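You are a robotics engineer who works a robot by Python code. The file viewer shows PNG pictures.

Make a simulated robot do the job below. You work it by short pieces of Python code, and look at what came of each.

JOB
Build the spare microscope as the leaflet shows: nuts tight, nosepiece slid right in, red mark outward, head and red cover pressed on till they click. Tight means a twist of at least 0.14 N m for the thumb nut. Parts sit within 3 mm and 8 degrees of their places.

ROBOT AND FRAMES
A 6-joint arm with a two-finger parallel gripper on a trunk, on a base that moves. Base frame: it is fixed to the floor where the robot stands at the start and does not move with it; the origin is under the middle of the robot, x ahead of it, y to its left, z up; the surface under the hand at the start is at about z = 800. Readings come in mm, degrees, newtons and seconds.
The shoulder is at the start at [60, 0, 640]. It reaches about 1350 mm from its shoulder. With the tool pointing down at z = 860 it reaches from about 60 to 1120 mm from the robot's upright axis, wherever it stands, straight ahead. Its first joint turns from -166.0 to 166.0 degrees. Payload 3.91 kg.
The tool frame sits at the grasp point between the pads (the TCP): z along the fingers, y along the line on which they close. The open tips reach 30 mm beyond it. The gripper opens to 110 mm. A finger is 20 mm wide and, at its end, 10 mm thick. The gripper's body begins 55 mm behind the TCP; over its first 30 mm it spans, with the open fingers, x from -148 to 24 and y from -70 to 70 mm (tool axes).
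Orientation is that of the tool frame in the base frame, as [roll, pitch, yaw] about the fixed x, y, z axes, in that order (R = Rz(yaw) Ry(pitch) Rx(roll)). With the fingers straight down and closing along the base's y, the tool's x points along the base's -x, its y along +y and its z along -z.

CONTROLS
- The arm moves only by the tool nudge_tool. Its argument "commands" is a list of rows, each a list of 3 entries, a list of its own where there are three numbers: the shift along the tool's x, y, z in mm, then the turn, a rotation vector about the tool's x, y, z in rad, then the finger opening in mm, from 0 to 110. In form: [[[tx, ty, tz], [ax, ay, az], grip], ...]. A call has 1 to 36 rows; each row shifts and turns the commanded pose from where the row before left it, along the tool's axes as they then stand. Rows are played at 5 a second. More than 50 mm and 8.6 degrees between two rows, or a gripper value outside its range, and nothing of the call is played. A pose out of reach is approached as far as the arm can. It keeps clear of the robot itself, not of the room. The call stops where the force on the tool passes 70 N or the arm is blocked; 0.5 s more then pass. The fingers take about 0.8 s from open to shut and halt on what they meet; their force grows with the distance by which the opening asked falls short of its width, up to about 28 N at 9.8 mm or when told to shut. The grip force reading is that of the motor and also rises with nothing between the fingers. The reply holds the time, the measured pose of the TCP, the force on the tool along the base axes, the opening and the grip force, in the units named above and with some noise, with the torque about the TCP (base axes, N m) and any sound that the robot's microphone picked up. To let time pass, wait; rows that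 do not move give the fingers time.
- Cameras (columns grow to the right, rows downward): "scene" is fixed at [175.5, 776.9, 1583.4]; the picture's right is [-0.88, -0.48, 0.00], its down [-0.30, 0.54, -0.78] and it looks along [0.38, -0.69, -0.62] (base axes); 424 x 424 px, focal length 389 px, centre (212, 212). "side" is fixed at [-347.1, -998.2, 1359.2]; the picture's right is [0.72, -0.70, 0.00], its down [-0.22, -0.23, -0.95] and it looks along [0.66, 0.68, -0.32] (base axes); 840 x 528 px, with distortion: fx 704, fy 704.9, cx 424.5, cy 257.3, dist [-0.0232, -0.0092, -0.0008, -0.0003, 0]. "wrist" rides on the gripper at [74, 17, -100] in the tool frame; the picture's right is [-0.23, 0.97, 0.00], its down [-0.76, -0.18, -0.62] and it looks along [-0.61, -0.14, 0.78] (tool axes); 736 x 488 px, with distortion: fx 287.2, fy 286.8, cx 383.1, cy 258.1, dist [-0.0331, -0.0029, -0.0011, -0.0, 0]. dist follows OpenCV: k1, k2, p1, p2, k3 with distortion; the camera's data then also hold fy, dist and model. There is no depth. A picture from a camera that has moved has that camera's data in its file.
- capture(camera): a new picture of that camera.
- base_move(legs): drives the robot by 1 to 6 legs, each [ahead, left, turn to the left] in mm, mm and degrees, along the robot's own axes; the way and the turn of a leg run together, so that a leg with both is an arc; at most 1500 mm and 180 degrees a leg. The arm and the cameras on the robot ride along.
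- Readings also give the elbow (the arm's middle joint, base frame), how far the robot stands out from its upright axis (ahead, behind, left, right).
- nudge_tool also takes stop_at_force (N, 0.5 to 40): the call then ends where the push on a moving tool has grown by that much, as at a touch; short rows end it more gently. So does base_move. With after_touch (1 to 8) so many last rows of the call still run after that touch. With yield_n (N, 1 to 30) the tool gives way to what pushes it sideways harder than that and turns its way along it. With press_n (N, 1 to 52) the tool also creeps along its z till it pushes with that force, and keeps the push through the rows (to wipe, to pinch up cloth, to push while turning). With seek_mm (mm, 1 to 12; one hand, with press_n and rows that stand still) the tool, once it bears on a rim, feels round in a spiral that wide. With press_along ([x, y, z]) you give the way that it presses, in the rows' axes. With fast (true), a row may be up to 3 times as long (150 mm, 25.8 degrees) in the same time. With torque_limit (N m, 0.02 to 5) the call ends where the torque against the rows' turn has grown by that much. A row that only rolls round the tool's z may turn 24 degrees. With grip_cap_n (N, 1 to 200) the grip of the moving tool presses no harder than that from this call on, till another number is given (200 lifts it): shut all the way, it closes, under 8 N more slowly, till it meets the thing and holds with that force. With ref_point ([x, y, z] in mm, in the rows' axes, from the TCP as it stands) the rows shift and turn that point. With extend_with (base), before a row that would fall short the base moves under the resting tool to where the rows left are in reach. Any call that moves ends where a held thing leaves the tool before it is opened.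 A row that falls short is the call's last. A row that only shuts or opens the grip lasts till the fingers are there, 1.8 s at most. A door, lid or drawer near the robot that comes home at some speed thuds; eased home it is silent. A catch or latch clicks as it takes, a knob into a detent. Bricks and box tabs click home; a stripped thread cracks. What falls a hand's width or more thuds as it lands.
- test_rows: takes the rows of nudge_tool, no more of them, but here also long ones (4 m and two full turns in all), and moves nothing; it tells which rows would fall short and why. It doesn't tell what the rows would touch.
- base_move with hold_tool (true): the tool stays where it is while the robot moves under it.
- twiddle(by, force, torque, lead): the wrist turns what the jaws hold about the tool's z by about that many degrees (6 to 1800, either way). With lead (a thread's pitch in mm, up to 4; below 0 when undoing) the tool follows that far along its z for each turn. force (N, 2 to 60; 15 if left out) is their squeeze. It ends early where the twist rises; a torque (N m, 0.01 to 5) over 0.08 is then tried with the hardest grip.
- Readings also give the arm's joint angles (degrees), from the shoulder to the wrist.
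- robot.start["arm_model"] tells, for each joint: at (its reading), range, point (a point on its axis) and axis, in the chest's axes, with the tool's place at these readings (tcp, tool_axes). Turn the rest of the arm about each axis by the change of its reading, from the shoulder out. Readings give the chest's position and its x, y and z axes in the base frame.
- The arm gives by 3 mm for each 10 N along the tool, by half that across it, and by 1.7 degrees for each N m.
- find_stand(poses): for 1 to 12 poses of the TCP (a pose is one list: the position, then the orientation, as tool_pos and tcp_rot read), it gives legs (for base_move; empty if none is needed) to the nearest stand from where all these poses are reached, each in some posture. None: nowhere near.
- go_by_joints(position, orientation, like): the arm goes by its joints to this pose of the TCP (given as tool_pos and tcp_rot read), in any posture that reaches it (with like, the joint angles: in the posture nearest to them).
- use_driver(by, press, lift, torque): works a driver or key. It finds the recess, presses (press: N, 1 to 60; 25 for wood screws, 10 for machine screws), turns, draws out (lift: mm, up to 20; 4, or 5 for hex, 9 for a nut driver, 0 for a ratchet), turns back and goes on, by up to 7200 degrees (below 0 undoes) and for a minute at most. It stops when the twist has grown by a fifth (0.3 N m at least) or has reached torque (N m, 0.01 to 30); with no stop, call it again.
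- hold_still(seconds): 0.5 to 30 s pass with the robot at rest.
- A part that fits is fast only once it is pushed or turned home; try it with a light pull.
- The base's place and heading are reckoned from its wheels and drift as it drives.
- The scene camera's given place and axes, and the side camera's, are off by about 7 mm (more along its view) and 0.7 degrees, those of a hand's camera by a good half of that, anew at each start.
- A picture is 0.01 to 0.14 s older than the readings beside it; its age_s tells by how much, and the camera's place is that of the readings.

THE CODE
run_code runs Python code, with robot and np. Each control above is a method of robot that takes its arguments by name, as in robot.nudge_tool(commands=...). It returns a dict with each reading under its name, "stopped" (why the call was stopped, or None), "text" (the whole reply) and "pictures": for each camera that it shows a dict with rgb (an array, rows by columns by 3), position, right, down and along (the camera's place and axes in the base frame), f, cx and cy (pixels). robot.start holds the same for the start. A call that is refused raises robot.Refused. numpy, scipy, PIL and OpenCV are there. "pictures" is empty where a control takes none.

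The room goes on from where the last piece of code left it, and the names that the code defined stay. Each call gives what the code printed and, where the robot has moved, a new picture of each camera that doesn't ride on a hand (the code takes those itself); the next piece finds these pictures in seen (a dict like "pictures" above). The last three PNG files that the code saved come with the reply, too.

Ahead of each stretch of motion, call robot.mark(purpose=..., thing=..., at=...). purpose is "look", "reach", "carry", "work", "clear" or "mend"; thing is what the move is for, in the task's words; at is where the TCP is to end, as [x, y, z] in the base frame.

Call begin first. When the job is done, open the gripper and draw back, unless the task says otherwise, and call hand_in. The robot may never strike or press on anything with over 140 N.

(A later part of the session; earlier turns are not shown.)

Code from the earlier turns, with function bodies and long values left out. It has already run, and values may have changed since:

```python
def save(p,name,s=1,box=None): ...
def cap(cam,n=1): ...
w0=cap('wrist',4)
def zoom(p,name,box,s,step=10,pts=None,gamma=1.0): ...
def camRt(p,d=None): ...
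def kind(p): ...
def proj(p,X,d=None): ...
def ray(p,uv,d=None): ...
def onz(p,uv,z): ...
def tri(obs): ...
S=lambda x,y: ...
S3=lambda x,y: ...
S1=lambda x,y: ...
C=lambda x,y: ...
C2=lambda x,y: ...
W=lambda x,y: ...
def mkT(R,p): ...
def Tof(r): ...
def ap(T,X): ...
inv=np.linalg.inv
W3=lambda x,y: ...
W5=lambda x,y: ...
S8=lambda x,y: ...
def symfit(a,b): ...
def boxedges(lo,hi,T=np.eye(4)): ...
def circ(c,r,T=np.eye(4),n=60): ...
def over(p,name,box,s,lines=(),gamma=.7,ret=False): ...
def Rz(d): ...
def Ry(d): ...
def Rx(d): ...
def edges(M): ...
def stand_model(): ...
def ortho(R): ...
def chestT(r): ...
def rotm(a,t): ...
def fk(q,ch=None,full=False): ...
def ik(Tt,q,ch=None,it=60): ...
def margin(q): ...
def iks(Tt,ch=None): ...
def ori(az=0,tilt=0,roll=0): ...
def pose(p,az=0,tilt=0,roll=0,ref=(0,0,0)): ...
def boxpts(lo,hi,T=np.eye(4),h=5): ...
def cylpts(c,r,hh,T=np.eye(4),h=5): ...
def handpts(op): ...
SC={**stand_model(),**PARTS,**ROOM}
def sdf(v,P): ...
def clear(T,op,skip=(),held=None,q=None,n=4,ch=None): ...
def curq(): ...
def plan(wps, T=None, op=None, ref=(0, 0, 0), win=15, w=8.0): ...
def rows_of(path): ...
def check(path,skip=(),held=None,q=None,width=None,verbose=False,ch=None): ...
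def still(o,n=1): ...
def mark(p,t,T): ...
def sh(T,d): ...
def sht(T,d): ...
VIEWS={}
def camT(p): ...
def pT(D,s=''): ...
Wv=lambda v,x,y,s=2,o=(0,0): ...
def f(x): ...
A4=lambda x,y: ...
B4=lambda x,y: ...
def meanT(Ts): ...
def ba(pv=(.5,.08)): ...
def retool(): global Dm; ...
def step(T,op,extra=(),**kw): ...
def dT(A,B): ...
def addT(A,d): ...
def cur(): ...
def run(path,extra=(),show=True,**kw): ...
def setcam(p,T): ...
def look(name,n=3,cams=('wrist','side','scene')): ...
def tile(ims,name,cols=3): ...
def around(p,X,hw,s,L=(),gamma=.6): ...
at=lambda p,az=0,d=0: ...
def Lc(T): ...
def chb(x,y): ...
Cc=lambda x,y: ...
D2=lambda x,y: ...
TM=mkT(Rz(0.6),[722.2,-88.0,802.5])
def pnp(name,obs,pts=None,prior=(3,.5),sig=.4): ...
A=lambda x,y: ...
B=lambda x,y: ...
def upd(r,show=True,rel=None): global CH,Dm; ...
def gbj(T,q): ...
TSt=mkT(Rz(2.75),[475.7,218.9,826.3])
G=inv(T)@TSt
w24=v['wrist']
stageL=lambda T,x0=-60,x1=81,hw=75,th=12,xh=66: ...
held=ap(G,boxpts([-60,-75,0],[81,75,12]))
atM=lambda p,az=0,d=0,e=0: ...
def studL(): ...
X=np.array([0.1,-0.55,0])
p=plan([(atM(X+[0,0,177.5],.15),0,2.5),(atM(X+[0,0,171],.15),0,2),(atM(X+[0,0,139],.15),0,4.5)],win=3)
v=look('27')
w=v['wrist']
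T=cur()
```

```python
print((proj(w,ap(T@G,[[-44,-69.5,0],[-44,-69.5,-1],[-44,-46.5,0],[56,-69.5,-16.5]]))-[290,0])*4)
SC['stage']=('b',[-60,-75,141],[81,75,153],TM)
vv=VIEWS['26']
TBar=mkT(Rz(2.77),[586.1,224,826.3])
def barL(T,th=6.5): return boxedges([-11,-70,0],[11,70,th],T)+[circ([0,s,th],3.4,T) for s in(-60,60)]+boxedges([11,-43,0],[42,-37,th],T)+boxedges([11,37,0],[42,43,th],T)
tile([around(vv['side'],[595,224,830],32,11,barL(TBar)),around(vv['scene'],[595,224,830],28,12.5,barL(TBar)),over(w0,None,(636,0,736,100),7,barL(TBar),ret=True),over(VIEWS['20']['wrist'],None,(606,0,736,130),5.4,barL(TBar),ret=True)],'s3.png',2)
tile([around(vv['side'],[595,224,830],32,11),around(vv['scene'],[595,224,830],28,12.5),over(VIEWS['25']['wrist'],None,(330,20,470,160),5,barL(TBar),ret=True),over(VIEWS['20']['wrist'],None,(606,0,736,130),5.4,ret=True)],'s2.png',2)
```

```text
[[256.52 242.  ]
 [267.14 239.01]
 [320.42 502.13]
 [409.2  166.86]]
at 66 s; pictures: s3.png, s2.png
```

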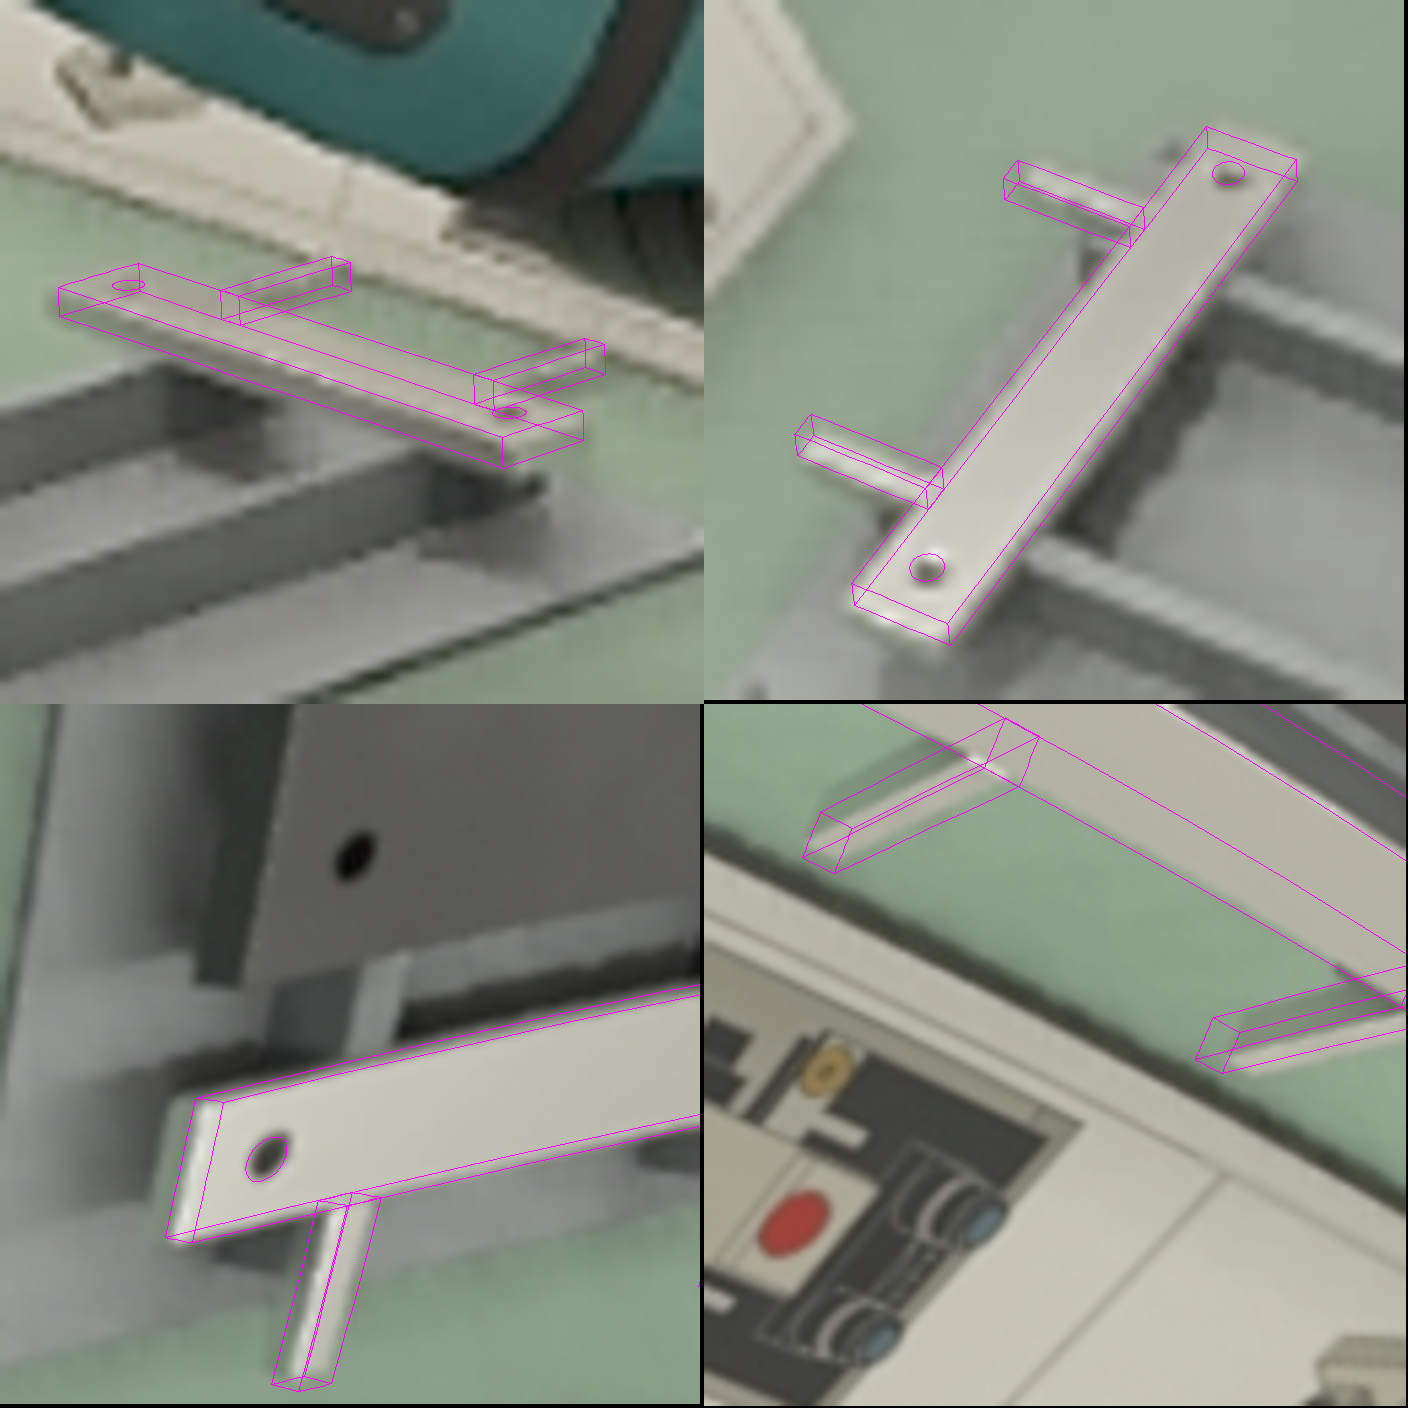

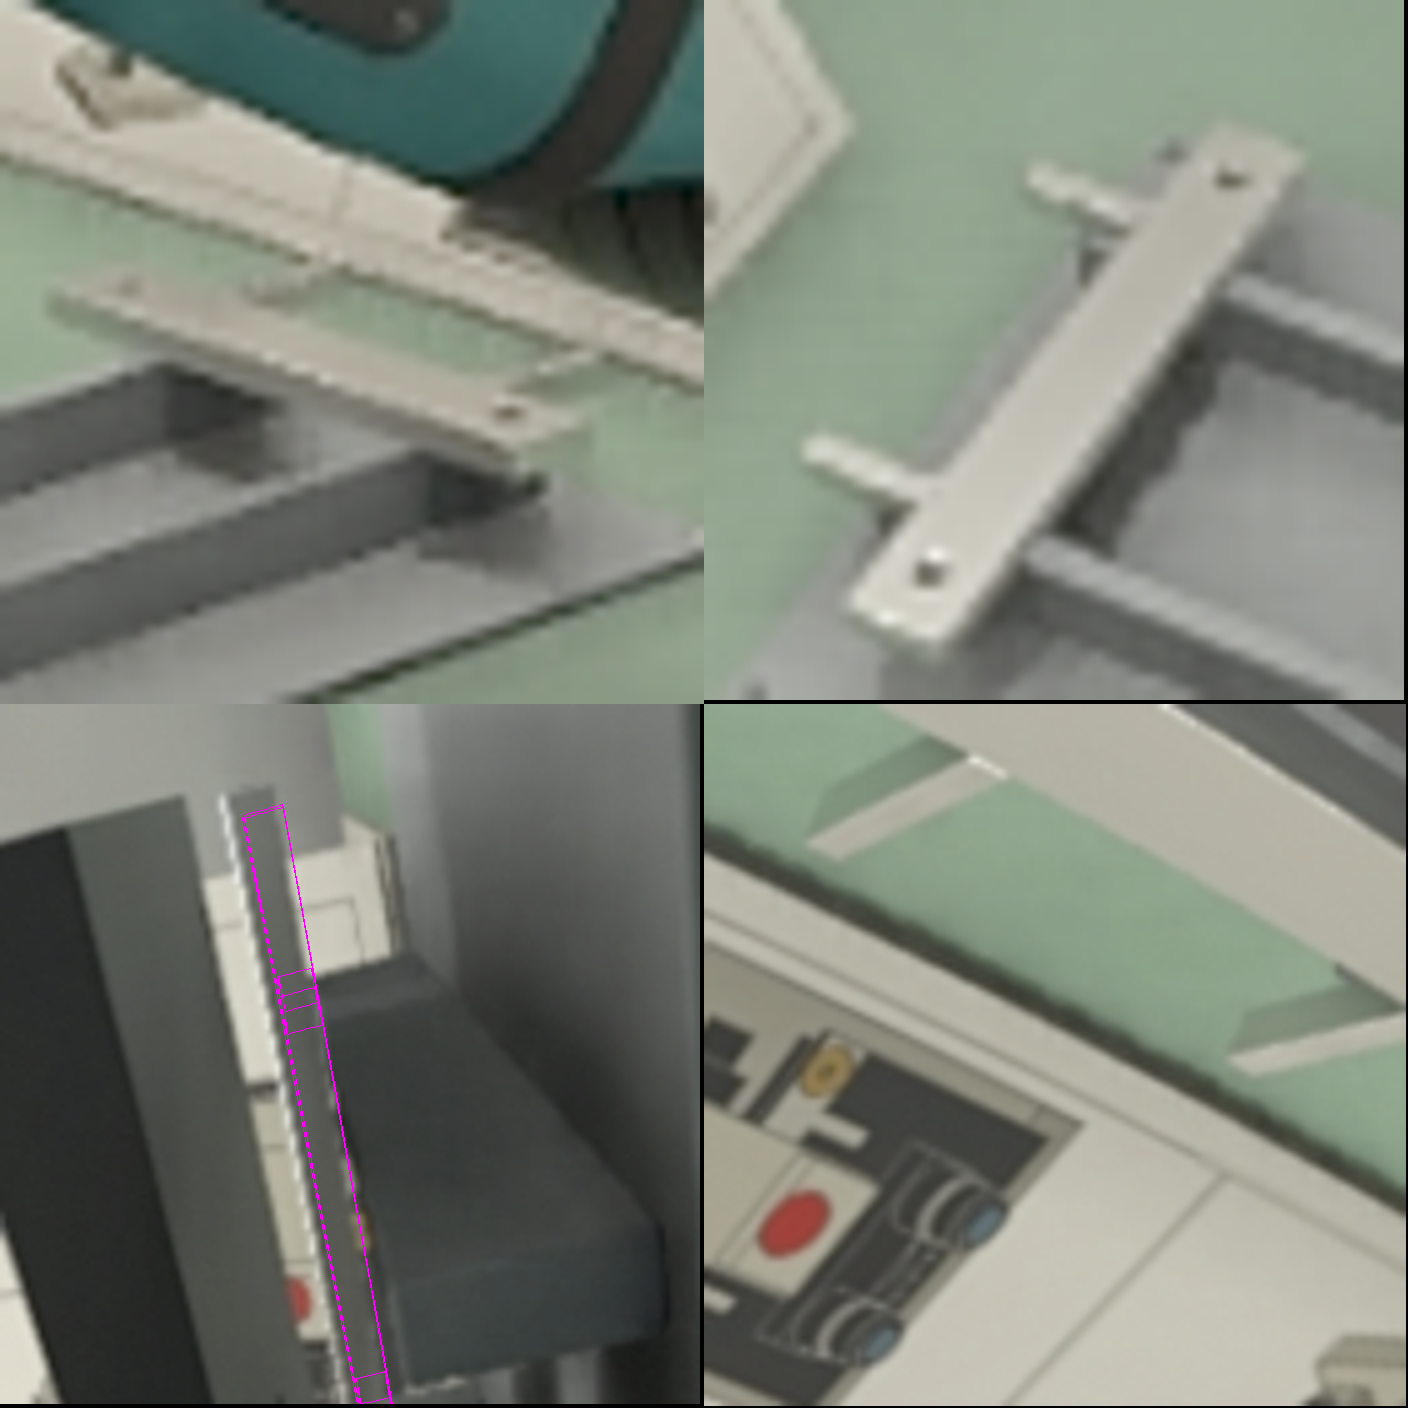

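```python
TBar=mkT(Rz(2.77),[586.0,224.2,826.0])
def barL(T,th=8): return boxedges([-12,-73,0],[12,73,th],T)+[circ([0,s,th],3.4,T) for s in(-60,60)]+boxedges([12,-45,0],[40,-39,6],T)+boxedges([12,39,0],[40,45,6],T)
SC['bar']=('b',[-12,-73,0],[12,73,8],TBar); SC['clip']=('b',[12,39,0],[40,45,6],TBar)
T=cur(); Tb=sh(T,[-60,10,12])
mark('clear','stage',Tb)
pa=[(T,0),(T,28)]+plan([(sh(T,[-30,0,0]),32,16),(Tb,38,25)],op=28,win=10)[1:]; q=check(pa,width=13)
r=run(pa)
Tp=pose(ap(TBar,[0,57,2.5]),2.77-90,33,180,[0,0,30]); print(clear(Tp,36,n=5))
qa=curq()
for dz in (60,110,150):
    Tpre=sh(Tp,[-10,0,dz]); qb=iks(Tpre)[0]; print(qb.round(0))
    print([(fk(qa+(qb-qa)*s)[:3,3].round(0).tolist(),clear(fk(qa+(qb-qa)*s),38,n=1)) for s in np.linspace(0,1,11)])
```

```text
rows 6 ikerr 0.0000 jointmargin 14 maxdq 2 qend [ -4.  -9.   0. 133.   5. -35. -94.] [(-2.2, 0, 'fL', 'stage'), (3.1, 0, 'fR', 'stage'), (18.7, 1, 'fL', 'cond'), (19.1, 1, 'fL', 'cring'), (24.8, 0, 'fL', 'cond3'), (31.6, 0, 'fR', 'cond')]
t 68.7 pos [589.3 -77.7 964.2] inn [-0.13  0.99  0.25 -0.01  0.1   0.04] F [0.7, -0.7, 0.6] M [-0.01, 0.03, -0.04] op 37.0 0.1 stop: None {}
[(4.1, 'fR', 'clip'), (6.0, 'fL', 'bar'), (6.0, 'fR', 'bar'), (9.6, 'fL', 'rail2'), (9.6, 'fR', 'rail2')]
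[-40.  22.   0.  82. -26.  97. -51.]
[([585.0, -79.0, 965.0], [(46.6, 'fL', 'stage')]), ([619.0, -27.0, 944.0], [(9.1, 'fR', 'stage')]), ([641.0, 24.0, 924.0], [(29.6, 'fR', 'stage')]), ([652.0, 72.0, 904.0], [(60.5, 'body', 'stage')]), ([655.0, 114.0, 888.0], [(44.0, 'fL', 'table')]), ([652.0, 151.0, 876.0], [(29.7, 'fR', 'leaf')]), ([643.0, 184.0, 871.0], [(21.9, 'fL', 'rail1')]), ([631.0, 213.0, 871.0], [(12.1, 'fL', 'bar')]), ([615.0, 241.0, 879.0], [(8.9, 'fL', 'bar')]), ([595.0, 268.0, 893.0], [(26.1, 'fL', 'bar')]), ([572.0, 297.0, 914.0], [(49.1, 'fR', 'bar')])]
[-40.  22.   0.  77. -26. 101. -53.]
[([585.0, -79.0, 965.0], [(46.6, 'fL', 'stage')]), ([620.0, -26.0, 949.0], [(9.5, 'fR', 'stage')]), ([643.0, 25.0, 933.0], [(30.1, 'fR', 'stage')]), ([656.0, 72.0, 918.0], [(62.9, 'body', 'stage')]), ([660.0, 114.0, 907.0], [(55.5, 'fR', 'leaf')]), ([657.0, 152.0, 900.0], [(36.9, 'fR', 'leaf')]), ([649.0, 184.0, 900.0], [(39.0, 'fR', 'leaf')]), ([636.0, 213.0, 906.0], [(38.1, 'fL', 'bar')]), ([619.0, 241.0, 919.0], [(48.6, 'fL', 'bar')]), ([598.0, 268.0, 938.0], []), ([572.0, 297.0, 964.0], [])]
[-40.  21.   0.  73. -27. 105. -55.]
[([585.0, -79.0, 965.0], [(46.6, 'fL', 'stage')]), ([622.0, -26.0, 952.0], [(11.3, 'fR', 'stage')]), ([646.0, 25.0, 940.0], [(30.6, 'fR', 'stage')]), ([660.0, 73.0, 930.0], [(64.5, 'body', 'stage')]), ([665.0, 115.0, 922.0], [(58.7, 'cam', 'stage')]), ([663.0, 152.0, 920.0], [(41.9, 'fR', 'leaf')]), ([654.0, 185.0, 924.0], [(46.1, 'fR', 'leaf')]), ([641.0, 214.0, 934.0], [(61.5, 'fR', 'leaf')]), ([623.0, 241.0, 951.0], []), ([600.0, 268.0, 975.0], []), ([572.0, 297.0, 1004.0], [])]
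at 69 s; pictures: scene, side
```

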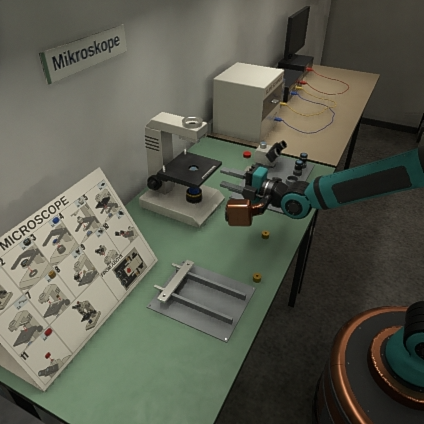

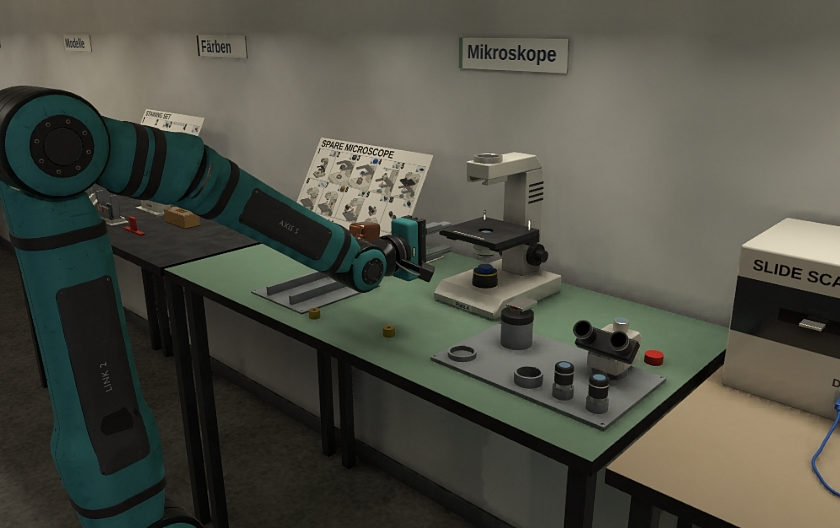

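```python
Tpre=sh(Tp,[0,5,45])
for qb in ([-30,-8,0,110,-15,40,-68],[-28,-10,0,114,-12,30,-70],[-32,-4,0,103,-15,55,-64]):
    qb=np.array(qb,float)
    print([(fk(qa+(qb-qa)*s)[:3,3].round(0).tolist(),clear(fk(qa+(qb-qa)*s),38,n=1)) for s in np.linspace(0,1,11)])
    check(plan([(sh(Tpre,[-10,-15,40]),38,40),(Tpre,36,20)],T=fk(qb)),q=qb)
```

```text
[([585.0, -79.0, 965.0], [(46.6, 'fL', 'stage')]), ([593.0, -44.0, 965.0], [(39.9, 'fL', 'stage')]), ([596.0, -9.0, 966.0], [(37.9, 'fL', 'stage')]), ([596.0, 23.0, 967.0], [(49.8, 'fR', 'stage')]), ([592.0, 54.0, 969.0], []), ([585.0, 82.0, 972.0], []), ([575.0, 107.0, 976.0], []), ([562.0, 129.0, 981.0], []), ([548.0, 148.0, 988.0], []), ([532.0, 164.0, 997.0], []), ([515.0, 178.0, 1007.0], [])]
rows 11 ikerr 0.0001 jointmargin 18 maxdq 8 qend [-40.  23.   0.  81. -26.  96. -51.] [(34.5, 11, 'fL', 'bar'), (34.6, 11, 'fR', 'bar'), (44.1, 11, 'fR', 'clip'), (50.0, 11, 'fL', 'rail2'), (50.0, 11, 'fR', 'rail2'), (53.2, 11, 'fL', 'clip')]
[([585.0, -79.0, 965.0], [(46.6, 'fL', 'stage')]), ([591.0, -47.0, 966.0], [(42.1, 'fL', 'stage')]), ([592.0, -15.0, 967.0], [(41.3, 'fL', 'stage')]), ([591.0, 15.0, 969.0], [(49.7, 'fR', 'stage')]), ([587.0, 43.0, 972.0], []), ([580.0, 70.0, 975.0], []), ([571.0, 94.0, 979.0], []), ([560.0, 116.0, 983.0], []), ([547.0, 136.0, 989.0], []), ([532.0, 153.0, 996.0], []), ([517.0, 168.0, 1004.0], [])]
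rows 12 ikerr 0.0001 jointmargin 18 maxdq 9 qend [-40.  23.   0.  81. -26.  96. -51.] [(34.5, 12, 'fL', 'bar'), (34.6, 12, 'fR', 'bar'), (44.1, 12, 'fR', 'clip'), (50.0, 12, 'fL', 'rail2'), (50.0, 12, 'fR', 'rail2'), (53.2, 12, 'fL', 'clip')]
[([585.0, -79.0, 965.0], [(46.6, 'fL', 'stage')]), ([598.0, -41.0, 964.0], [(35.6, 'fL', 'stage')]), ([604.0, -3.0, 963.0], [(29.8, 'fR', 'stage')]), ([606.0, 32.0, 963.0], [(49.1, 'fR', 'stage')]), ([603.0, 65.0, 965.0], []), ([596.0, 95.0, 968.0], []), ([585.0, 121.0, 973.0], []), ([571.0, 144.0, 980.0], []), ([555.0, 164.0, 989.0], []), ([537.0, 180.0, 1001.0], []), ([516.0, 194.0, 1016.0], [])]
rows 10 ikerr 0.0001 jointmargin 18 maxdq 7 qend [-40.  23.   0.  81. -26.  96. -51.] [(34.5, 10, 'fL', 'bar'), (34.6, 10, 'fR', 'bar'), (44.1, 10, 'fR', 'clip'), (50.0, 10, 'fL', 'rail2'), (50.0, 10, 'fR', 'rail2'), (53.2, 10, 'fL', 'clip')]
at 69 s; pictures: none, as the robot has not moved
```

```python
Tp=pose(ap(TBar,[0,57,2.5]),2.77-90,34,180,[0,0,30]); print(clear(Tp,36,n=8)); Tpre=sh(Tp,[0,2,30])
mark('reach','clip bar',Tp)
qb=np.array([-30,-8,0,110,-15,40,-68.]); r=gbj(fk(qb),qb)
p=plan([(sh(Tpre,[-10,-15,50]),37,40),(sh(Tpre,[0,0,10]),37,24),(Tpre,37,9)]); check(p)
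r=run(p)
v=look('28'); w=v['wrist']
over(w,'s1.png',(230,0,530,300),4.5,barL(TBar),.8)
```

```text
[(4.3, 'fR', 'clip'), (6.0, 'fL', 'bar'), (6.0, 'fR', 'bar'), (9.7, 'fL', 'rail2'), (9.8, 'fR', 'rail2'), (14.1, 'box', 'table'), (19.4, 'fL', 'rack'), (19.4, 'fR', 'rack')]
t 72.5 pos [ 515.4  177.7 1008.2] inn None F [0.0, 0.5, 0.0] M [0.01, -0.01, 0.03] op 37.0 0.0 stop: None {}
[-30.1  -8.5   0.  110.3 -15.1  40.2 -68. ]
rows 12 ikerr 0.0001 jointmargin 18 maxdq 8 qend [-40.  24.   0.  83. -27.  95. -50.] [(20.0, 12, 'fL', 'bar'), (20.0, 12, 'fR', 'bar'), (29.8, 12, 'fR', 'clip'), (35.7, 12, 'fL', 'rail2'), (35.7, 12, 'fR', 'rail2'), (42.6, 12, 'fL', 'clip')]
t 75.2 pos [583.6 299.9 883.6] inn [ 1.62 -0.03  0.28 -0.07 -0.04  0.08] F [-0.3, -0.9, 0.0] M [0.0, 0.01, -0.01] op 37.0 0.1 stop: None {}
at 75 s; pictures: scene, side, s1.png
```

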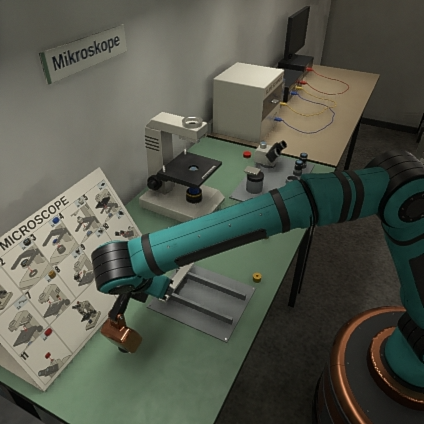

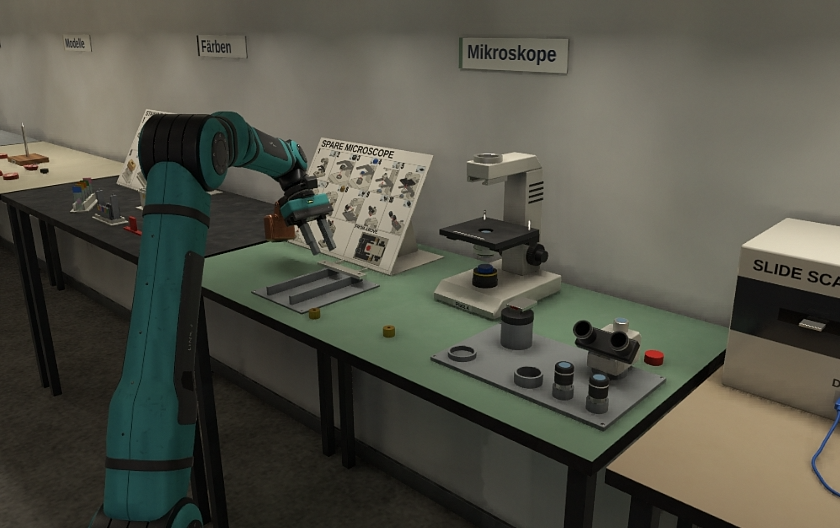

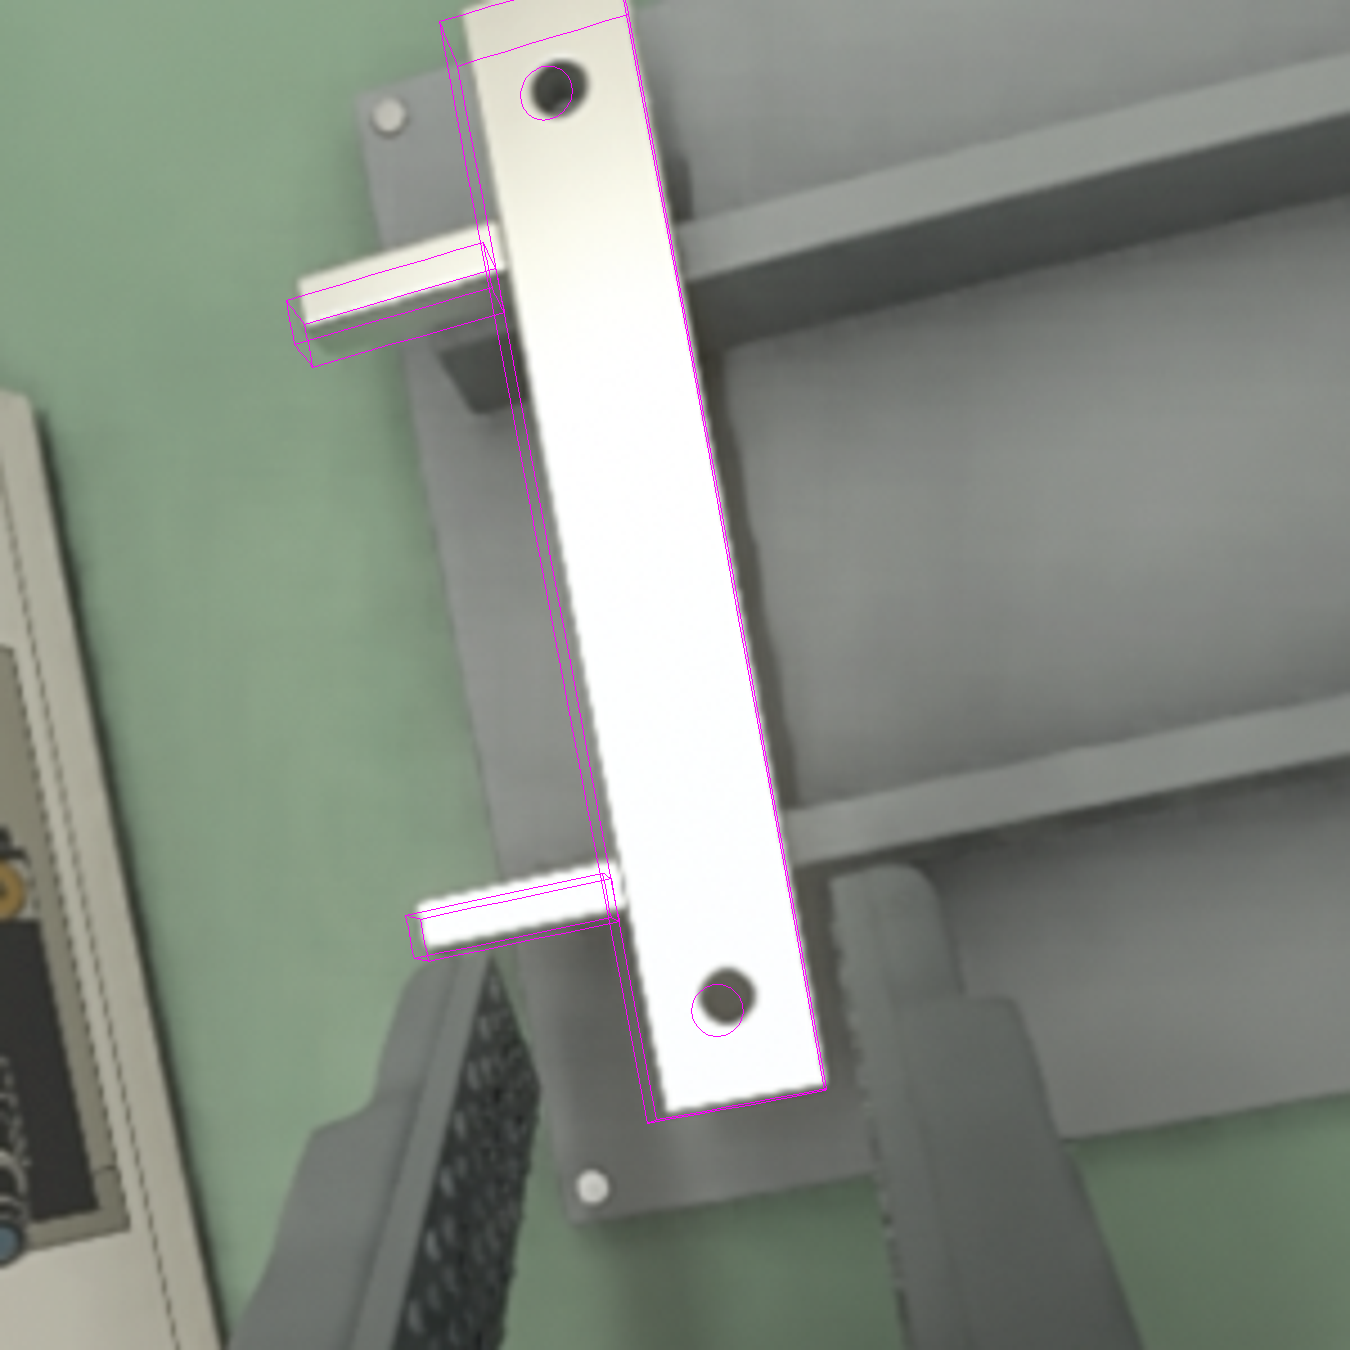

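```python
uv=np.array([230,0])+np.array([[559,88],[727,996]])/4.5
for z in (832,833,834,835): a=onz(w,uv,z); print(z,a.ravel(),np.linalg.norm(a[0]-a[1]))
a=onz(w,uv,833); d=a[1]-a[0]; yaw=np.degrees(np.arctan2(-d[0],d[1])); print(yaw)
TBar=mkT(Rz(yaw),a.mean(0)-[0,0,8])
def barL(T,th=8): return boxedges([-11,-74,0],[11,74,th],T)+[circ([0,s,th],3.7,T) for s in(-60,60)]+boxedges([11,-45,0],[40,-39,6],T)+boxedges([11,39,0],[40,45,6],T)
SC['bar']=('b',[-11,-74,0],[11,74,8],TBar); SC['clip']=('b',[11,39,0],[40,45,6],TBar)
Tp=pose(ap(TBar,[0,57,3]),yaw-90,34,180,[0,0,30])
p=plan([(sh(Tp,[0,0,6]),35,14),(Tp,33,5)],win=8); check(p)
r=run(p)
r=step(Tp,28,still(0,2))
v=look('29'); w=v['wrist']; T=cur(); G=inv(T)@TBar; pT(G)
over(w,'s1.png',(230,0,530,300),4.5,barL(TBar),.8)
```

```text
832 [587.43 162.54 832.   581.77 282.32 832.  ] 119.91395241970491
833 [587.3  163.28 833.   581.68 282.37 833.  ] 119.21914652028289
834 [587.18 164.03 834.   581.58 282.42 834.  ] 118.52434062086088
835 [587.05 164.77 835.   581.49 282.47 835.  ] 117.8295347214389
2.7060452044389653
rows 4 ikerr 0.0000 jointmargin 20 maxdq 1 qend [-40.  24.   0.  86. -26.  92. -49.] [(4.5, 4, 'fR', 'clip'), (5.5, 4, 'fL', 'bar'), (5.5, 4, 'fR', 'bar'), (8.6, 4, 'fL', 'rail2'), (8.6, 4, 'fR', 'rail2'), (13.6, 4, 'box', 'table')]
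t 76.5 pos [580.8 296.8 852.9] inn [-0.46  0.53  0.11 -0.1   0.05  0.15] F [-1.3, 0.9, -1.2] M [-0.03, 0.01, 0.0] op 33.5 0.1 stop: None {}
t 77.3 pos [580.9 296.5 853. ] inn [-0.38 -0.17  0.31  0.07 -0.39 -0.39] F [-0.1, -0.1, 0.0] M [0.03, 0.03, 0.0] op 21.7 28.0 stop: None {'mean force': [-0.11, -0.45, 0.32]}
 [45.49 -0.26 64.41] [-146.02   -0.04  -90.21]
at 77 s; pictures: scene, side, s1.png
```

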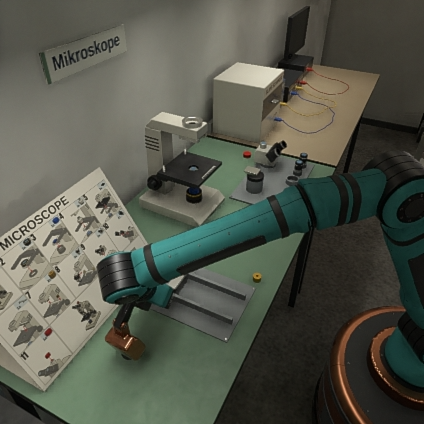

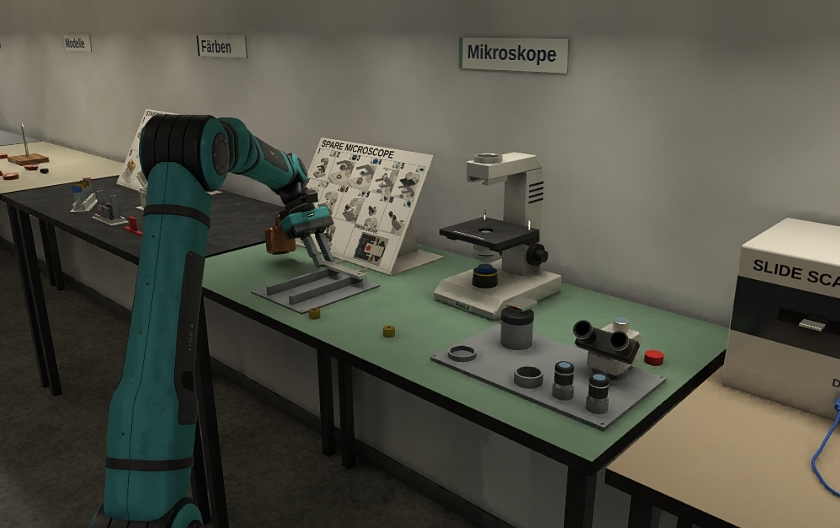

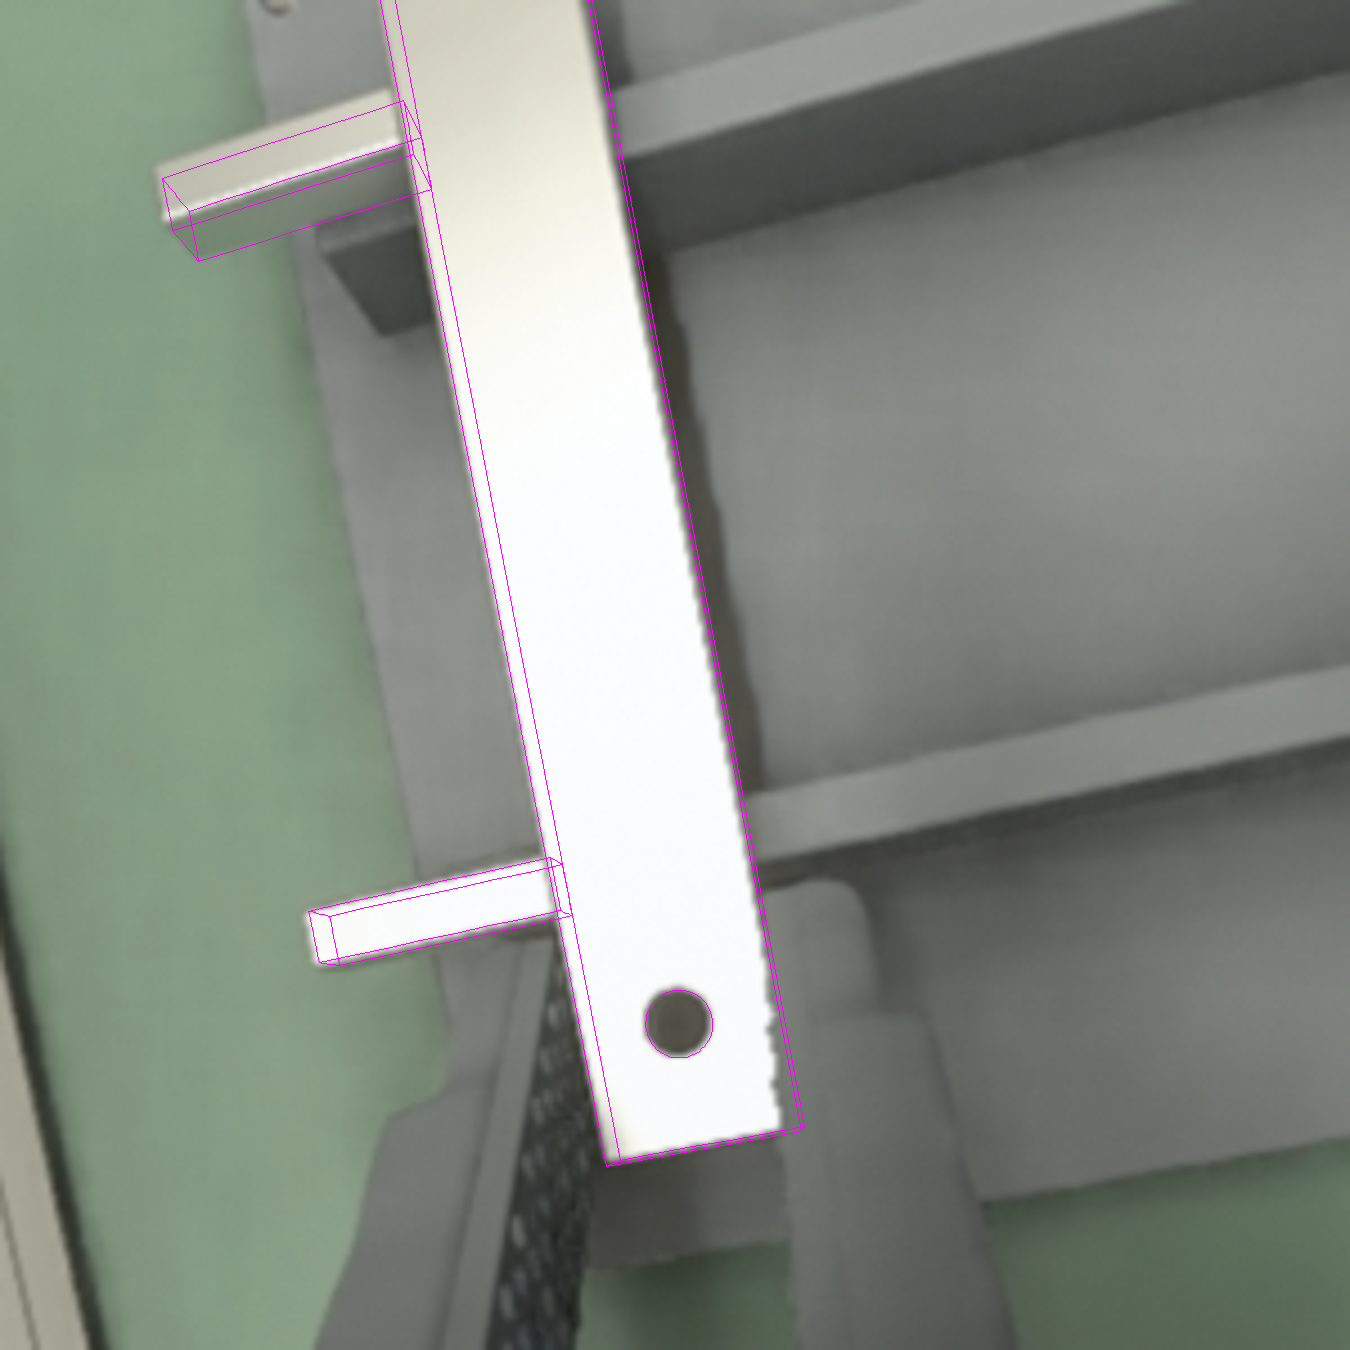

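```python
held=ap(G,np.vstack([boxpts([-11,-74,0],[11,74,8],h=3),boxpts([11,-45,0],[40,-39,7]),boxpts([11,39,0],[40,45,7])])); SC.pop('bar');SC.pop('clip')
mark('carry','clip bar',atM([66,0,156],180))
p=plan([(sh(T,[0,0,25]),0,8)],win=8)
r=run(p)
v=look('30'); w=v['wrist']; T=cur()
over(w,'s1.png',(230,0,530,300),3.5,barL(T@G),.8)
tile([around(v['side'],ap(T@G,[0,0,0]),40,10,barL(T@G))],'s2.png',1)
B=lambda p,az:mkT(Rz(az),p)@inv(G)
wps=[(B([570,190,915],-15),0,30),(B([545,60,975],-90),0,38),(B([600,-70,1000],-160),0,38),(atM([-50,-8,196],180),0,35),(atM([50,0,186],180),0,28),(atM([66,0,181],180),0,8)]
p=plan(wps,ref=G[:3,3]); q=check(p,[],held,width=22,verbose=True)
```

```text
t 78.7 pos [580.8 296.4 877.9] inn [-0.05 -0.23 -0.27  0.15 -0.17 -0.23] F [-1.0, -0.2, -0.7] M [0.07, 0.02, 0.0] op 21.7 28.6 stop: None {}
0 [581. 296. 878.] [-40.  23.   0.  84. -26.  94. -50.] [(24.2, 'held', 'rail1'), (24.3, 'held', 'rail2')]
1 [582. 292. 887.] [-39.  23.   0.  83. -26.  96. -48.] [(33.5, 'held', 'rail1'), (33.6, 'held', 'rail2')]
2 [585. 280. 911.] [-38.  23.   0.  81. -24. 100. -45.] [(54.8, 'fR', 'rail2'), (54.9, 'fL', 'rail2')]
3 [588. 265. 935.] [-36.  23.   0.  78. -22. 105. -41.] [(81.2, 'held', 'rail1'), (81.2, 'held', 'rail2')]
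4 [594. 249. 948.] [-34.  23.   0.  76. -20. 108. -36.] [(94.1, 'held', 'rail1')]
5 [601. 231. 954.] [-32.  24.   0.  75. -17. 111. -31.] [(45.5, 'box', 'leaf'), (100.4, 'held', 'rail1')]
6 [607. 212. 960.] [-30.  24.   0.  74. -14. 113. -26.] [(31.0, 'box', 'leaf'), (106.6, 'held', 'rail1')]
7 [612. 192. 966.] [-27.  24.   0.  73. -11. 115. -20.] [(19.2, 'box', 'leaf')]
8 [616. 171. 973.] [-25.  24.   0.  73.  -8. 116. -14.] [(10.3, 'box', 'leaf'), (34.2, 'box', 'leaf2')]
9 [619. 149. 979.] [-22.  24.   0.  73.  -5. 117.  -9.] [(4.7, 'box', 'leaf'), (22.9, 'box', 'leaf2')]
10 [621. 127. 985.] [-20.  23.   0.  73.  -2. 118.  -3.] [(5.5, 'box', 'leaf'), (18.1, 'box', 'leaf2')]
11 [621. 104. 991.] [-17.  22.   0.  73.   2. 118.   3.] [(12.1, 'box', 'leaf'), (25.3, 'box', 'leaf2')]
12 [620.  80. 998.] [-14.  21.   0.  74.   5. 118.   9.] [(36.0, 'box', 'leaf'), (40.2, 'box', 'leaf2')]
13 [ 621.   56. 1003.] [-12.  21.   0.  75.   8. 118.  15.] [(43.4, 'box', 'stage'), (70.3, 'fR', 'stage')]
14 [ 625.   32. 1006.] [ -9.  20.   0.  75.  11. 117.  20.] [(14.7, 'box', 'studL'), (20.4, 'box', 'stage')]
15 [ 629.    8. 1009.] [ -6.  20.   0.  76.  14. 116.  25.] [(-0.4, 'brk', 'arm'), (2.7, 'body', 'arm')]
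16 [ 631.  -16. 1012.] [ -3.  19.   0.  76.  17. 115.  31.] [(-14.4, 'brk', 'arm'), (-11.4, 'flange', 'arm')]
17 [ 633.  -39. 1015.] [ -0.  18.   0.  77.  19. 113.  36.] [(-14.3, 'brk', 'arm'), (-14.1, 'flange', 'arm')]
18 [ 633.  -62. 1017.] [  2.  17.   0.  78.  22. 111.  41.] [(-13.9, 'flange', 'arm'), (-13.7, 'body', 'arm')]
19 [ 632.  -84. 1020.] [  5.  16.   0.  79.  24. 109.  46.] [(-14.1, 'body', 'arm'), (-4.8, 'body', 'hring')]
20 [ 630. -104. 1023.] [  7.  15.   0.  80.  26. 107.  52.] [(-10.2, 'body', 'arm'), (-5.8, 'body', 'railR')]
21 [ 628. -124. 1026.] [  9.  14.   0.  82.  28. 104.  57.] [(1.4, 'body', 'arm'), (5.1, 'body', 'railR')]
22 [ 631. -141. 1028.] [ 11.  13.   0.  82.  30. 101.  62.] [(14.8, 'body', 'arm'), (21.7, 'body', 'railR')]
23 [ 648. -155. 1027.] [13. 14.  0. 82. 31. 98. 67.] [(36.1, 'body', 'arm'), (39.3, 'body', 'railR')]
24 [ 667. -166. 1027.] [14. 15.  0. 81. 33. 95. 73.] [(40.6, 'fL', 'stage'), (41.4, 'fR', 'stage')]
25 [ 690. -169. 1025.] [13. 16.  0. 79. 33. 94. 76.] [(38.8, 'fL', 'stage'), (38.9, 'fR', 'stage')]
26 [ 716. -166. 1022.] [13. 19.  0. 75. 33. 94. 77.] [(36.2, 'fL', 'stage'), (36.2, 'fR', 'stage')]
27 [ 743. -164. 1020.] [12. 22.  0. 71. 33. 95. 78.] [(26.3, 'fL', 'studR'), (33.5, 'fL', 'stage')]
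28 [ 767. -162. 1017.] [12. 24.  0. 68. 33. 95. 79.] [(9.9, 'fL', 'studR'), (14.5, 'held', 'studL')]
29 [ 780. -161. 1014.] [12. 26.  0. 66. 33. 95. 79.] [(7.4, 'fL', 'studR'), (9.5, 'held', 'studL')]
30 [ 786. -161. 1012.] [11. 26.  0. 65. 33. 95. 79.] [(7.3, 'held', 'studL'), (7.3, 'held', 'studR')]
31 [ 789. -161. 1011.] [11. 27.  0. 65. 33. 96. 79.] [(6.5, 'held', 'studL'), (6.5, 'held', 'studR')]
rows 31 ikerr 0.0001 jointmargin -3 maxdq 6 qend [11. 27.  0. 65. 33. 96. 79.] [(-14.4, 16, 'brk', 'arm'), (-14.1, 17, 'flange', 'arm'), (-14.1, 19, 'body', 'arm'), (-13.0, 18, 'motor', 'arm'), (-5.8, 20, 'body', 'railR'), (-5.5, 16, 'motor', 'railL')]
at 79 s; pictures: scene, side, s1.png, s2.png
```

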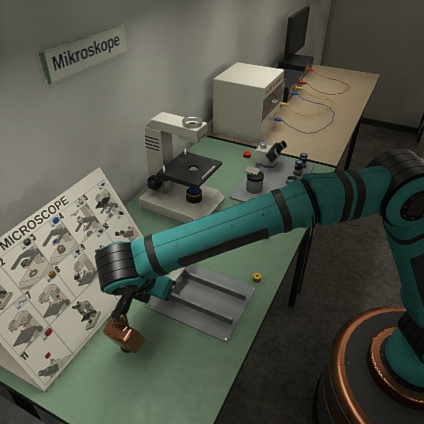

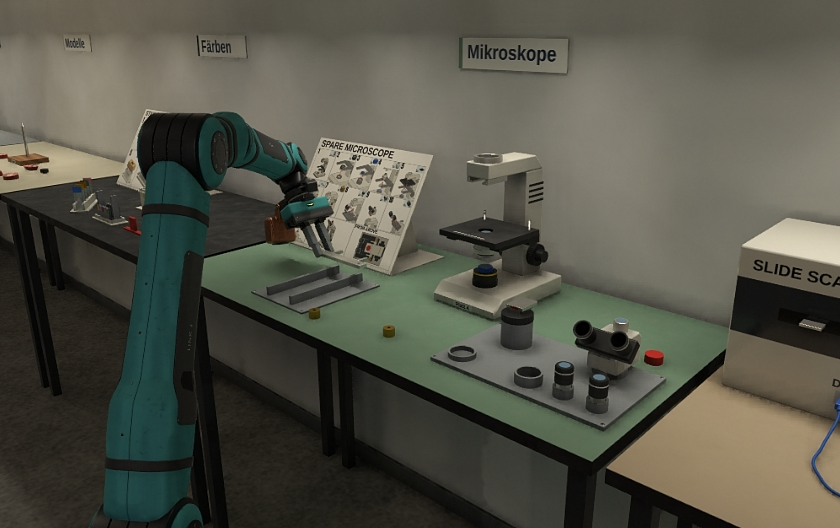

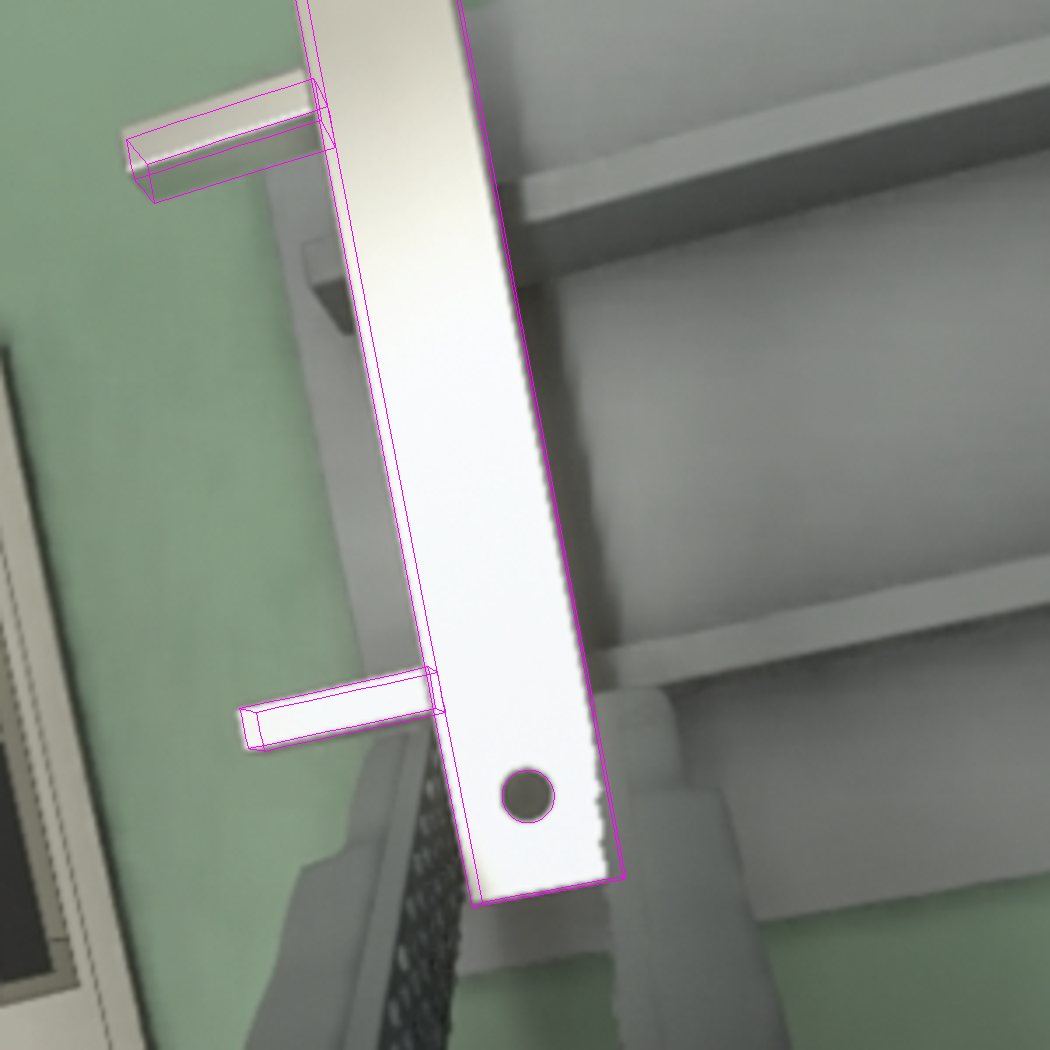

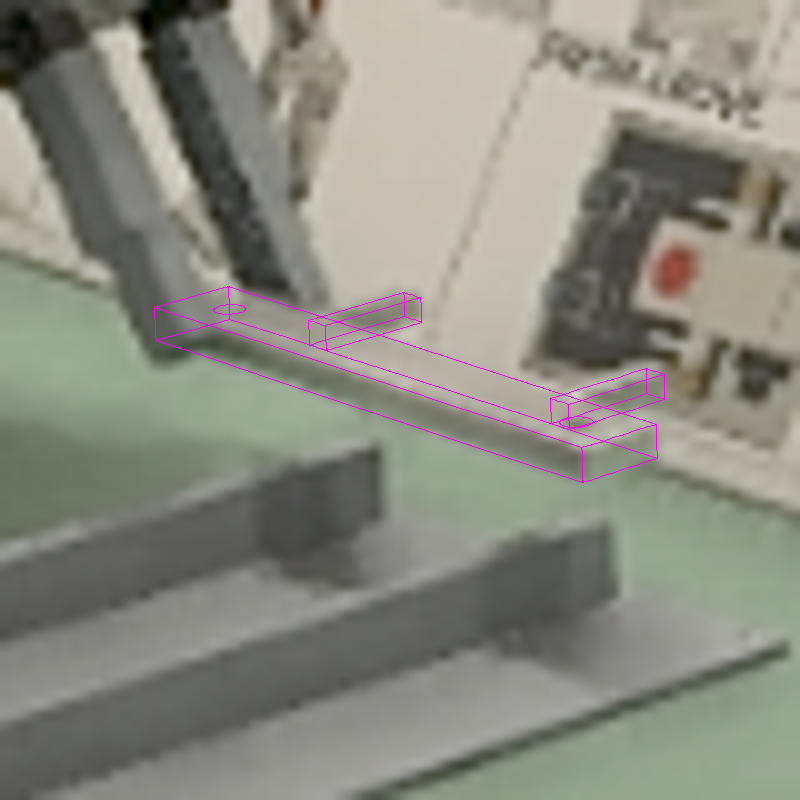

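```python
wps=[(B([520,170,905],-20),0,36),(B([430,20,955],-90),0,40),(B([510,-90,995],-160),0,40),(atM([-70,-10,196],180),0,40),(atM([50,0,186],180),0,28),(atM([66,0,181],180),0,8)]
p=plan(wps,ref=G[:3,3],w=8.4); q=check(p,[],held,width=22); q=check(p[:-6],[],held,width=22)
print(max(np.linalg.norm(x[0]) for x in rows_of(p)))
```

```text
rows 32 ikerr 0.0001 jointmargin 3 maxdq 5 qend [11. 27.  0. 65. 33. 96. 79.] [(-1.6, 14, 'box', 'stage'), (6.5, 32, 'held', 'studL'), (6.5, 32, 'held', 'studR'), (7.4, 30, 'fL', 'studR'), (10.0, 32, 'fR', 'studR'), (10.1, 15, 'brk', 'railL')]
rows 26 ikerr 0.0001 jointmargin 3 maxdq 5 qend [13. 16.  0. 79. 33. 94. 76.] [(-1.6, 14, 'box', 'stage'), (10.1, 15, 'brk', 'railL'), (13.0, 16, 'brk', 'railR'), (13.4, 14, 'box', 'forkL'), (15.1, 15, 'brk', 'arm'), (22.8, 15, 'wrist', 'hring')]
32.052422576148594
at 79 s; pictures: none, as the robot has not moved
```

```python
B2=lambda p,az:mkT(Rz(az)@inv(G)[:3,:3],p)
wps=[(B2([530,245,930],-25),0,36),(B2([455,100,970],-90),0,40),(B2([480,-90,1010],-150),0,40),(atM([-110,-15,196],180),0,40),(atM([50,0,186],180),0,32),(atM([66,0,181],180),0,8)]
p=plan(wps,w=8.4); q=check(p,[],held,width=22); q=check(p[:-6],[],held,width=22)
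```

```text
rows 31 ikerr 0.0001 jointmargin 5 maxdq 6 qend [11. 27.  0. 65. 33. 96. 79.] [(6.5, 31, 'held', 'studL'), (6.5, 31, 'held', 'studR'), (7.5, 29, 'fL', 'studR'), (10.0, 31, 'fR', 'studR'), (12.0, 31, 'held', 'col'), (19.8, 31, 'fL', 'col')]
rows 25 ikerr 0.0001 jointmargin 5 maxdq 6 qend [14. 15.  0. 81. 33. 93. 75.] [(24.2, 0, 'held', 'rail1'), (24.3, 0, 'held', 'rail2'), (29.2, 0, 'fL', 'rail2'), (29.2, 0, 'fR', 'rail2'), (36.7, 25, 'fL', 'stage'), (36.8, 25, 'fR', 'stage')]
at 79 s; pictures: none, as the robot has not moved
```

```python
print(robot.test_rows(commands=rows_of(p))['text'])
r=run(p)
v=look('31'); w=v['wrist']; T=cur(); pT(inv(TM)@T@G)
TSg=TM@mkT(np.eye(3),[0,0,141])
over(w,'s1.png',(230,0,530,300),4.5,barL(T@G)+[circ([66,-60,174.5],3,TM)]+boxedges([-60,-75,12],[81,75,12],TSg),.6)
tile([around(v['side'],ap(T@G,[0,0,0]),35,10,barL(T@G)+studL()),around(v['scene'],ap(T@G,[0,0,0]),25,14,barL(T@G)+studL())],'s2.png',2)
```

```text
every row is in reach
t 86.1 pos [ 789.  -161.3 1011.2] inn [-0.21 -0.36 -0.4   0.1   0.38  0.3 ] F [-0.5, 0.4, -1.6] M [-0.06, 0.0, -0.02] op 21.7 27.7 stop: None {}
 [ 65.48  -0.22 180.82] [  -0.07   -0.25 -179.8 ]
at 86 s; pictures: scene, side, s1.png, s2.png
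```

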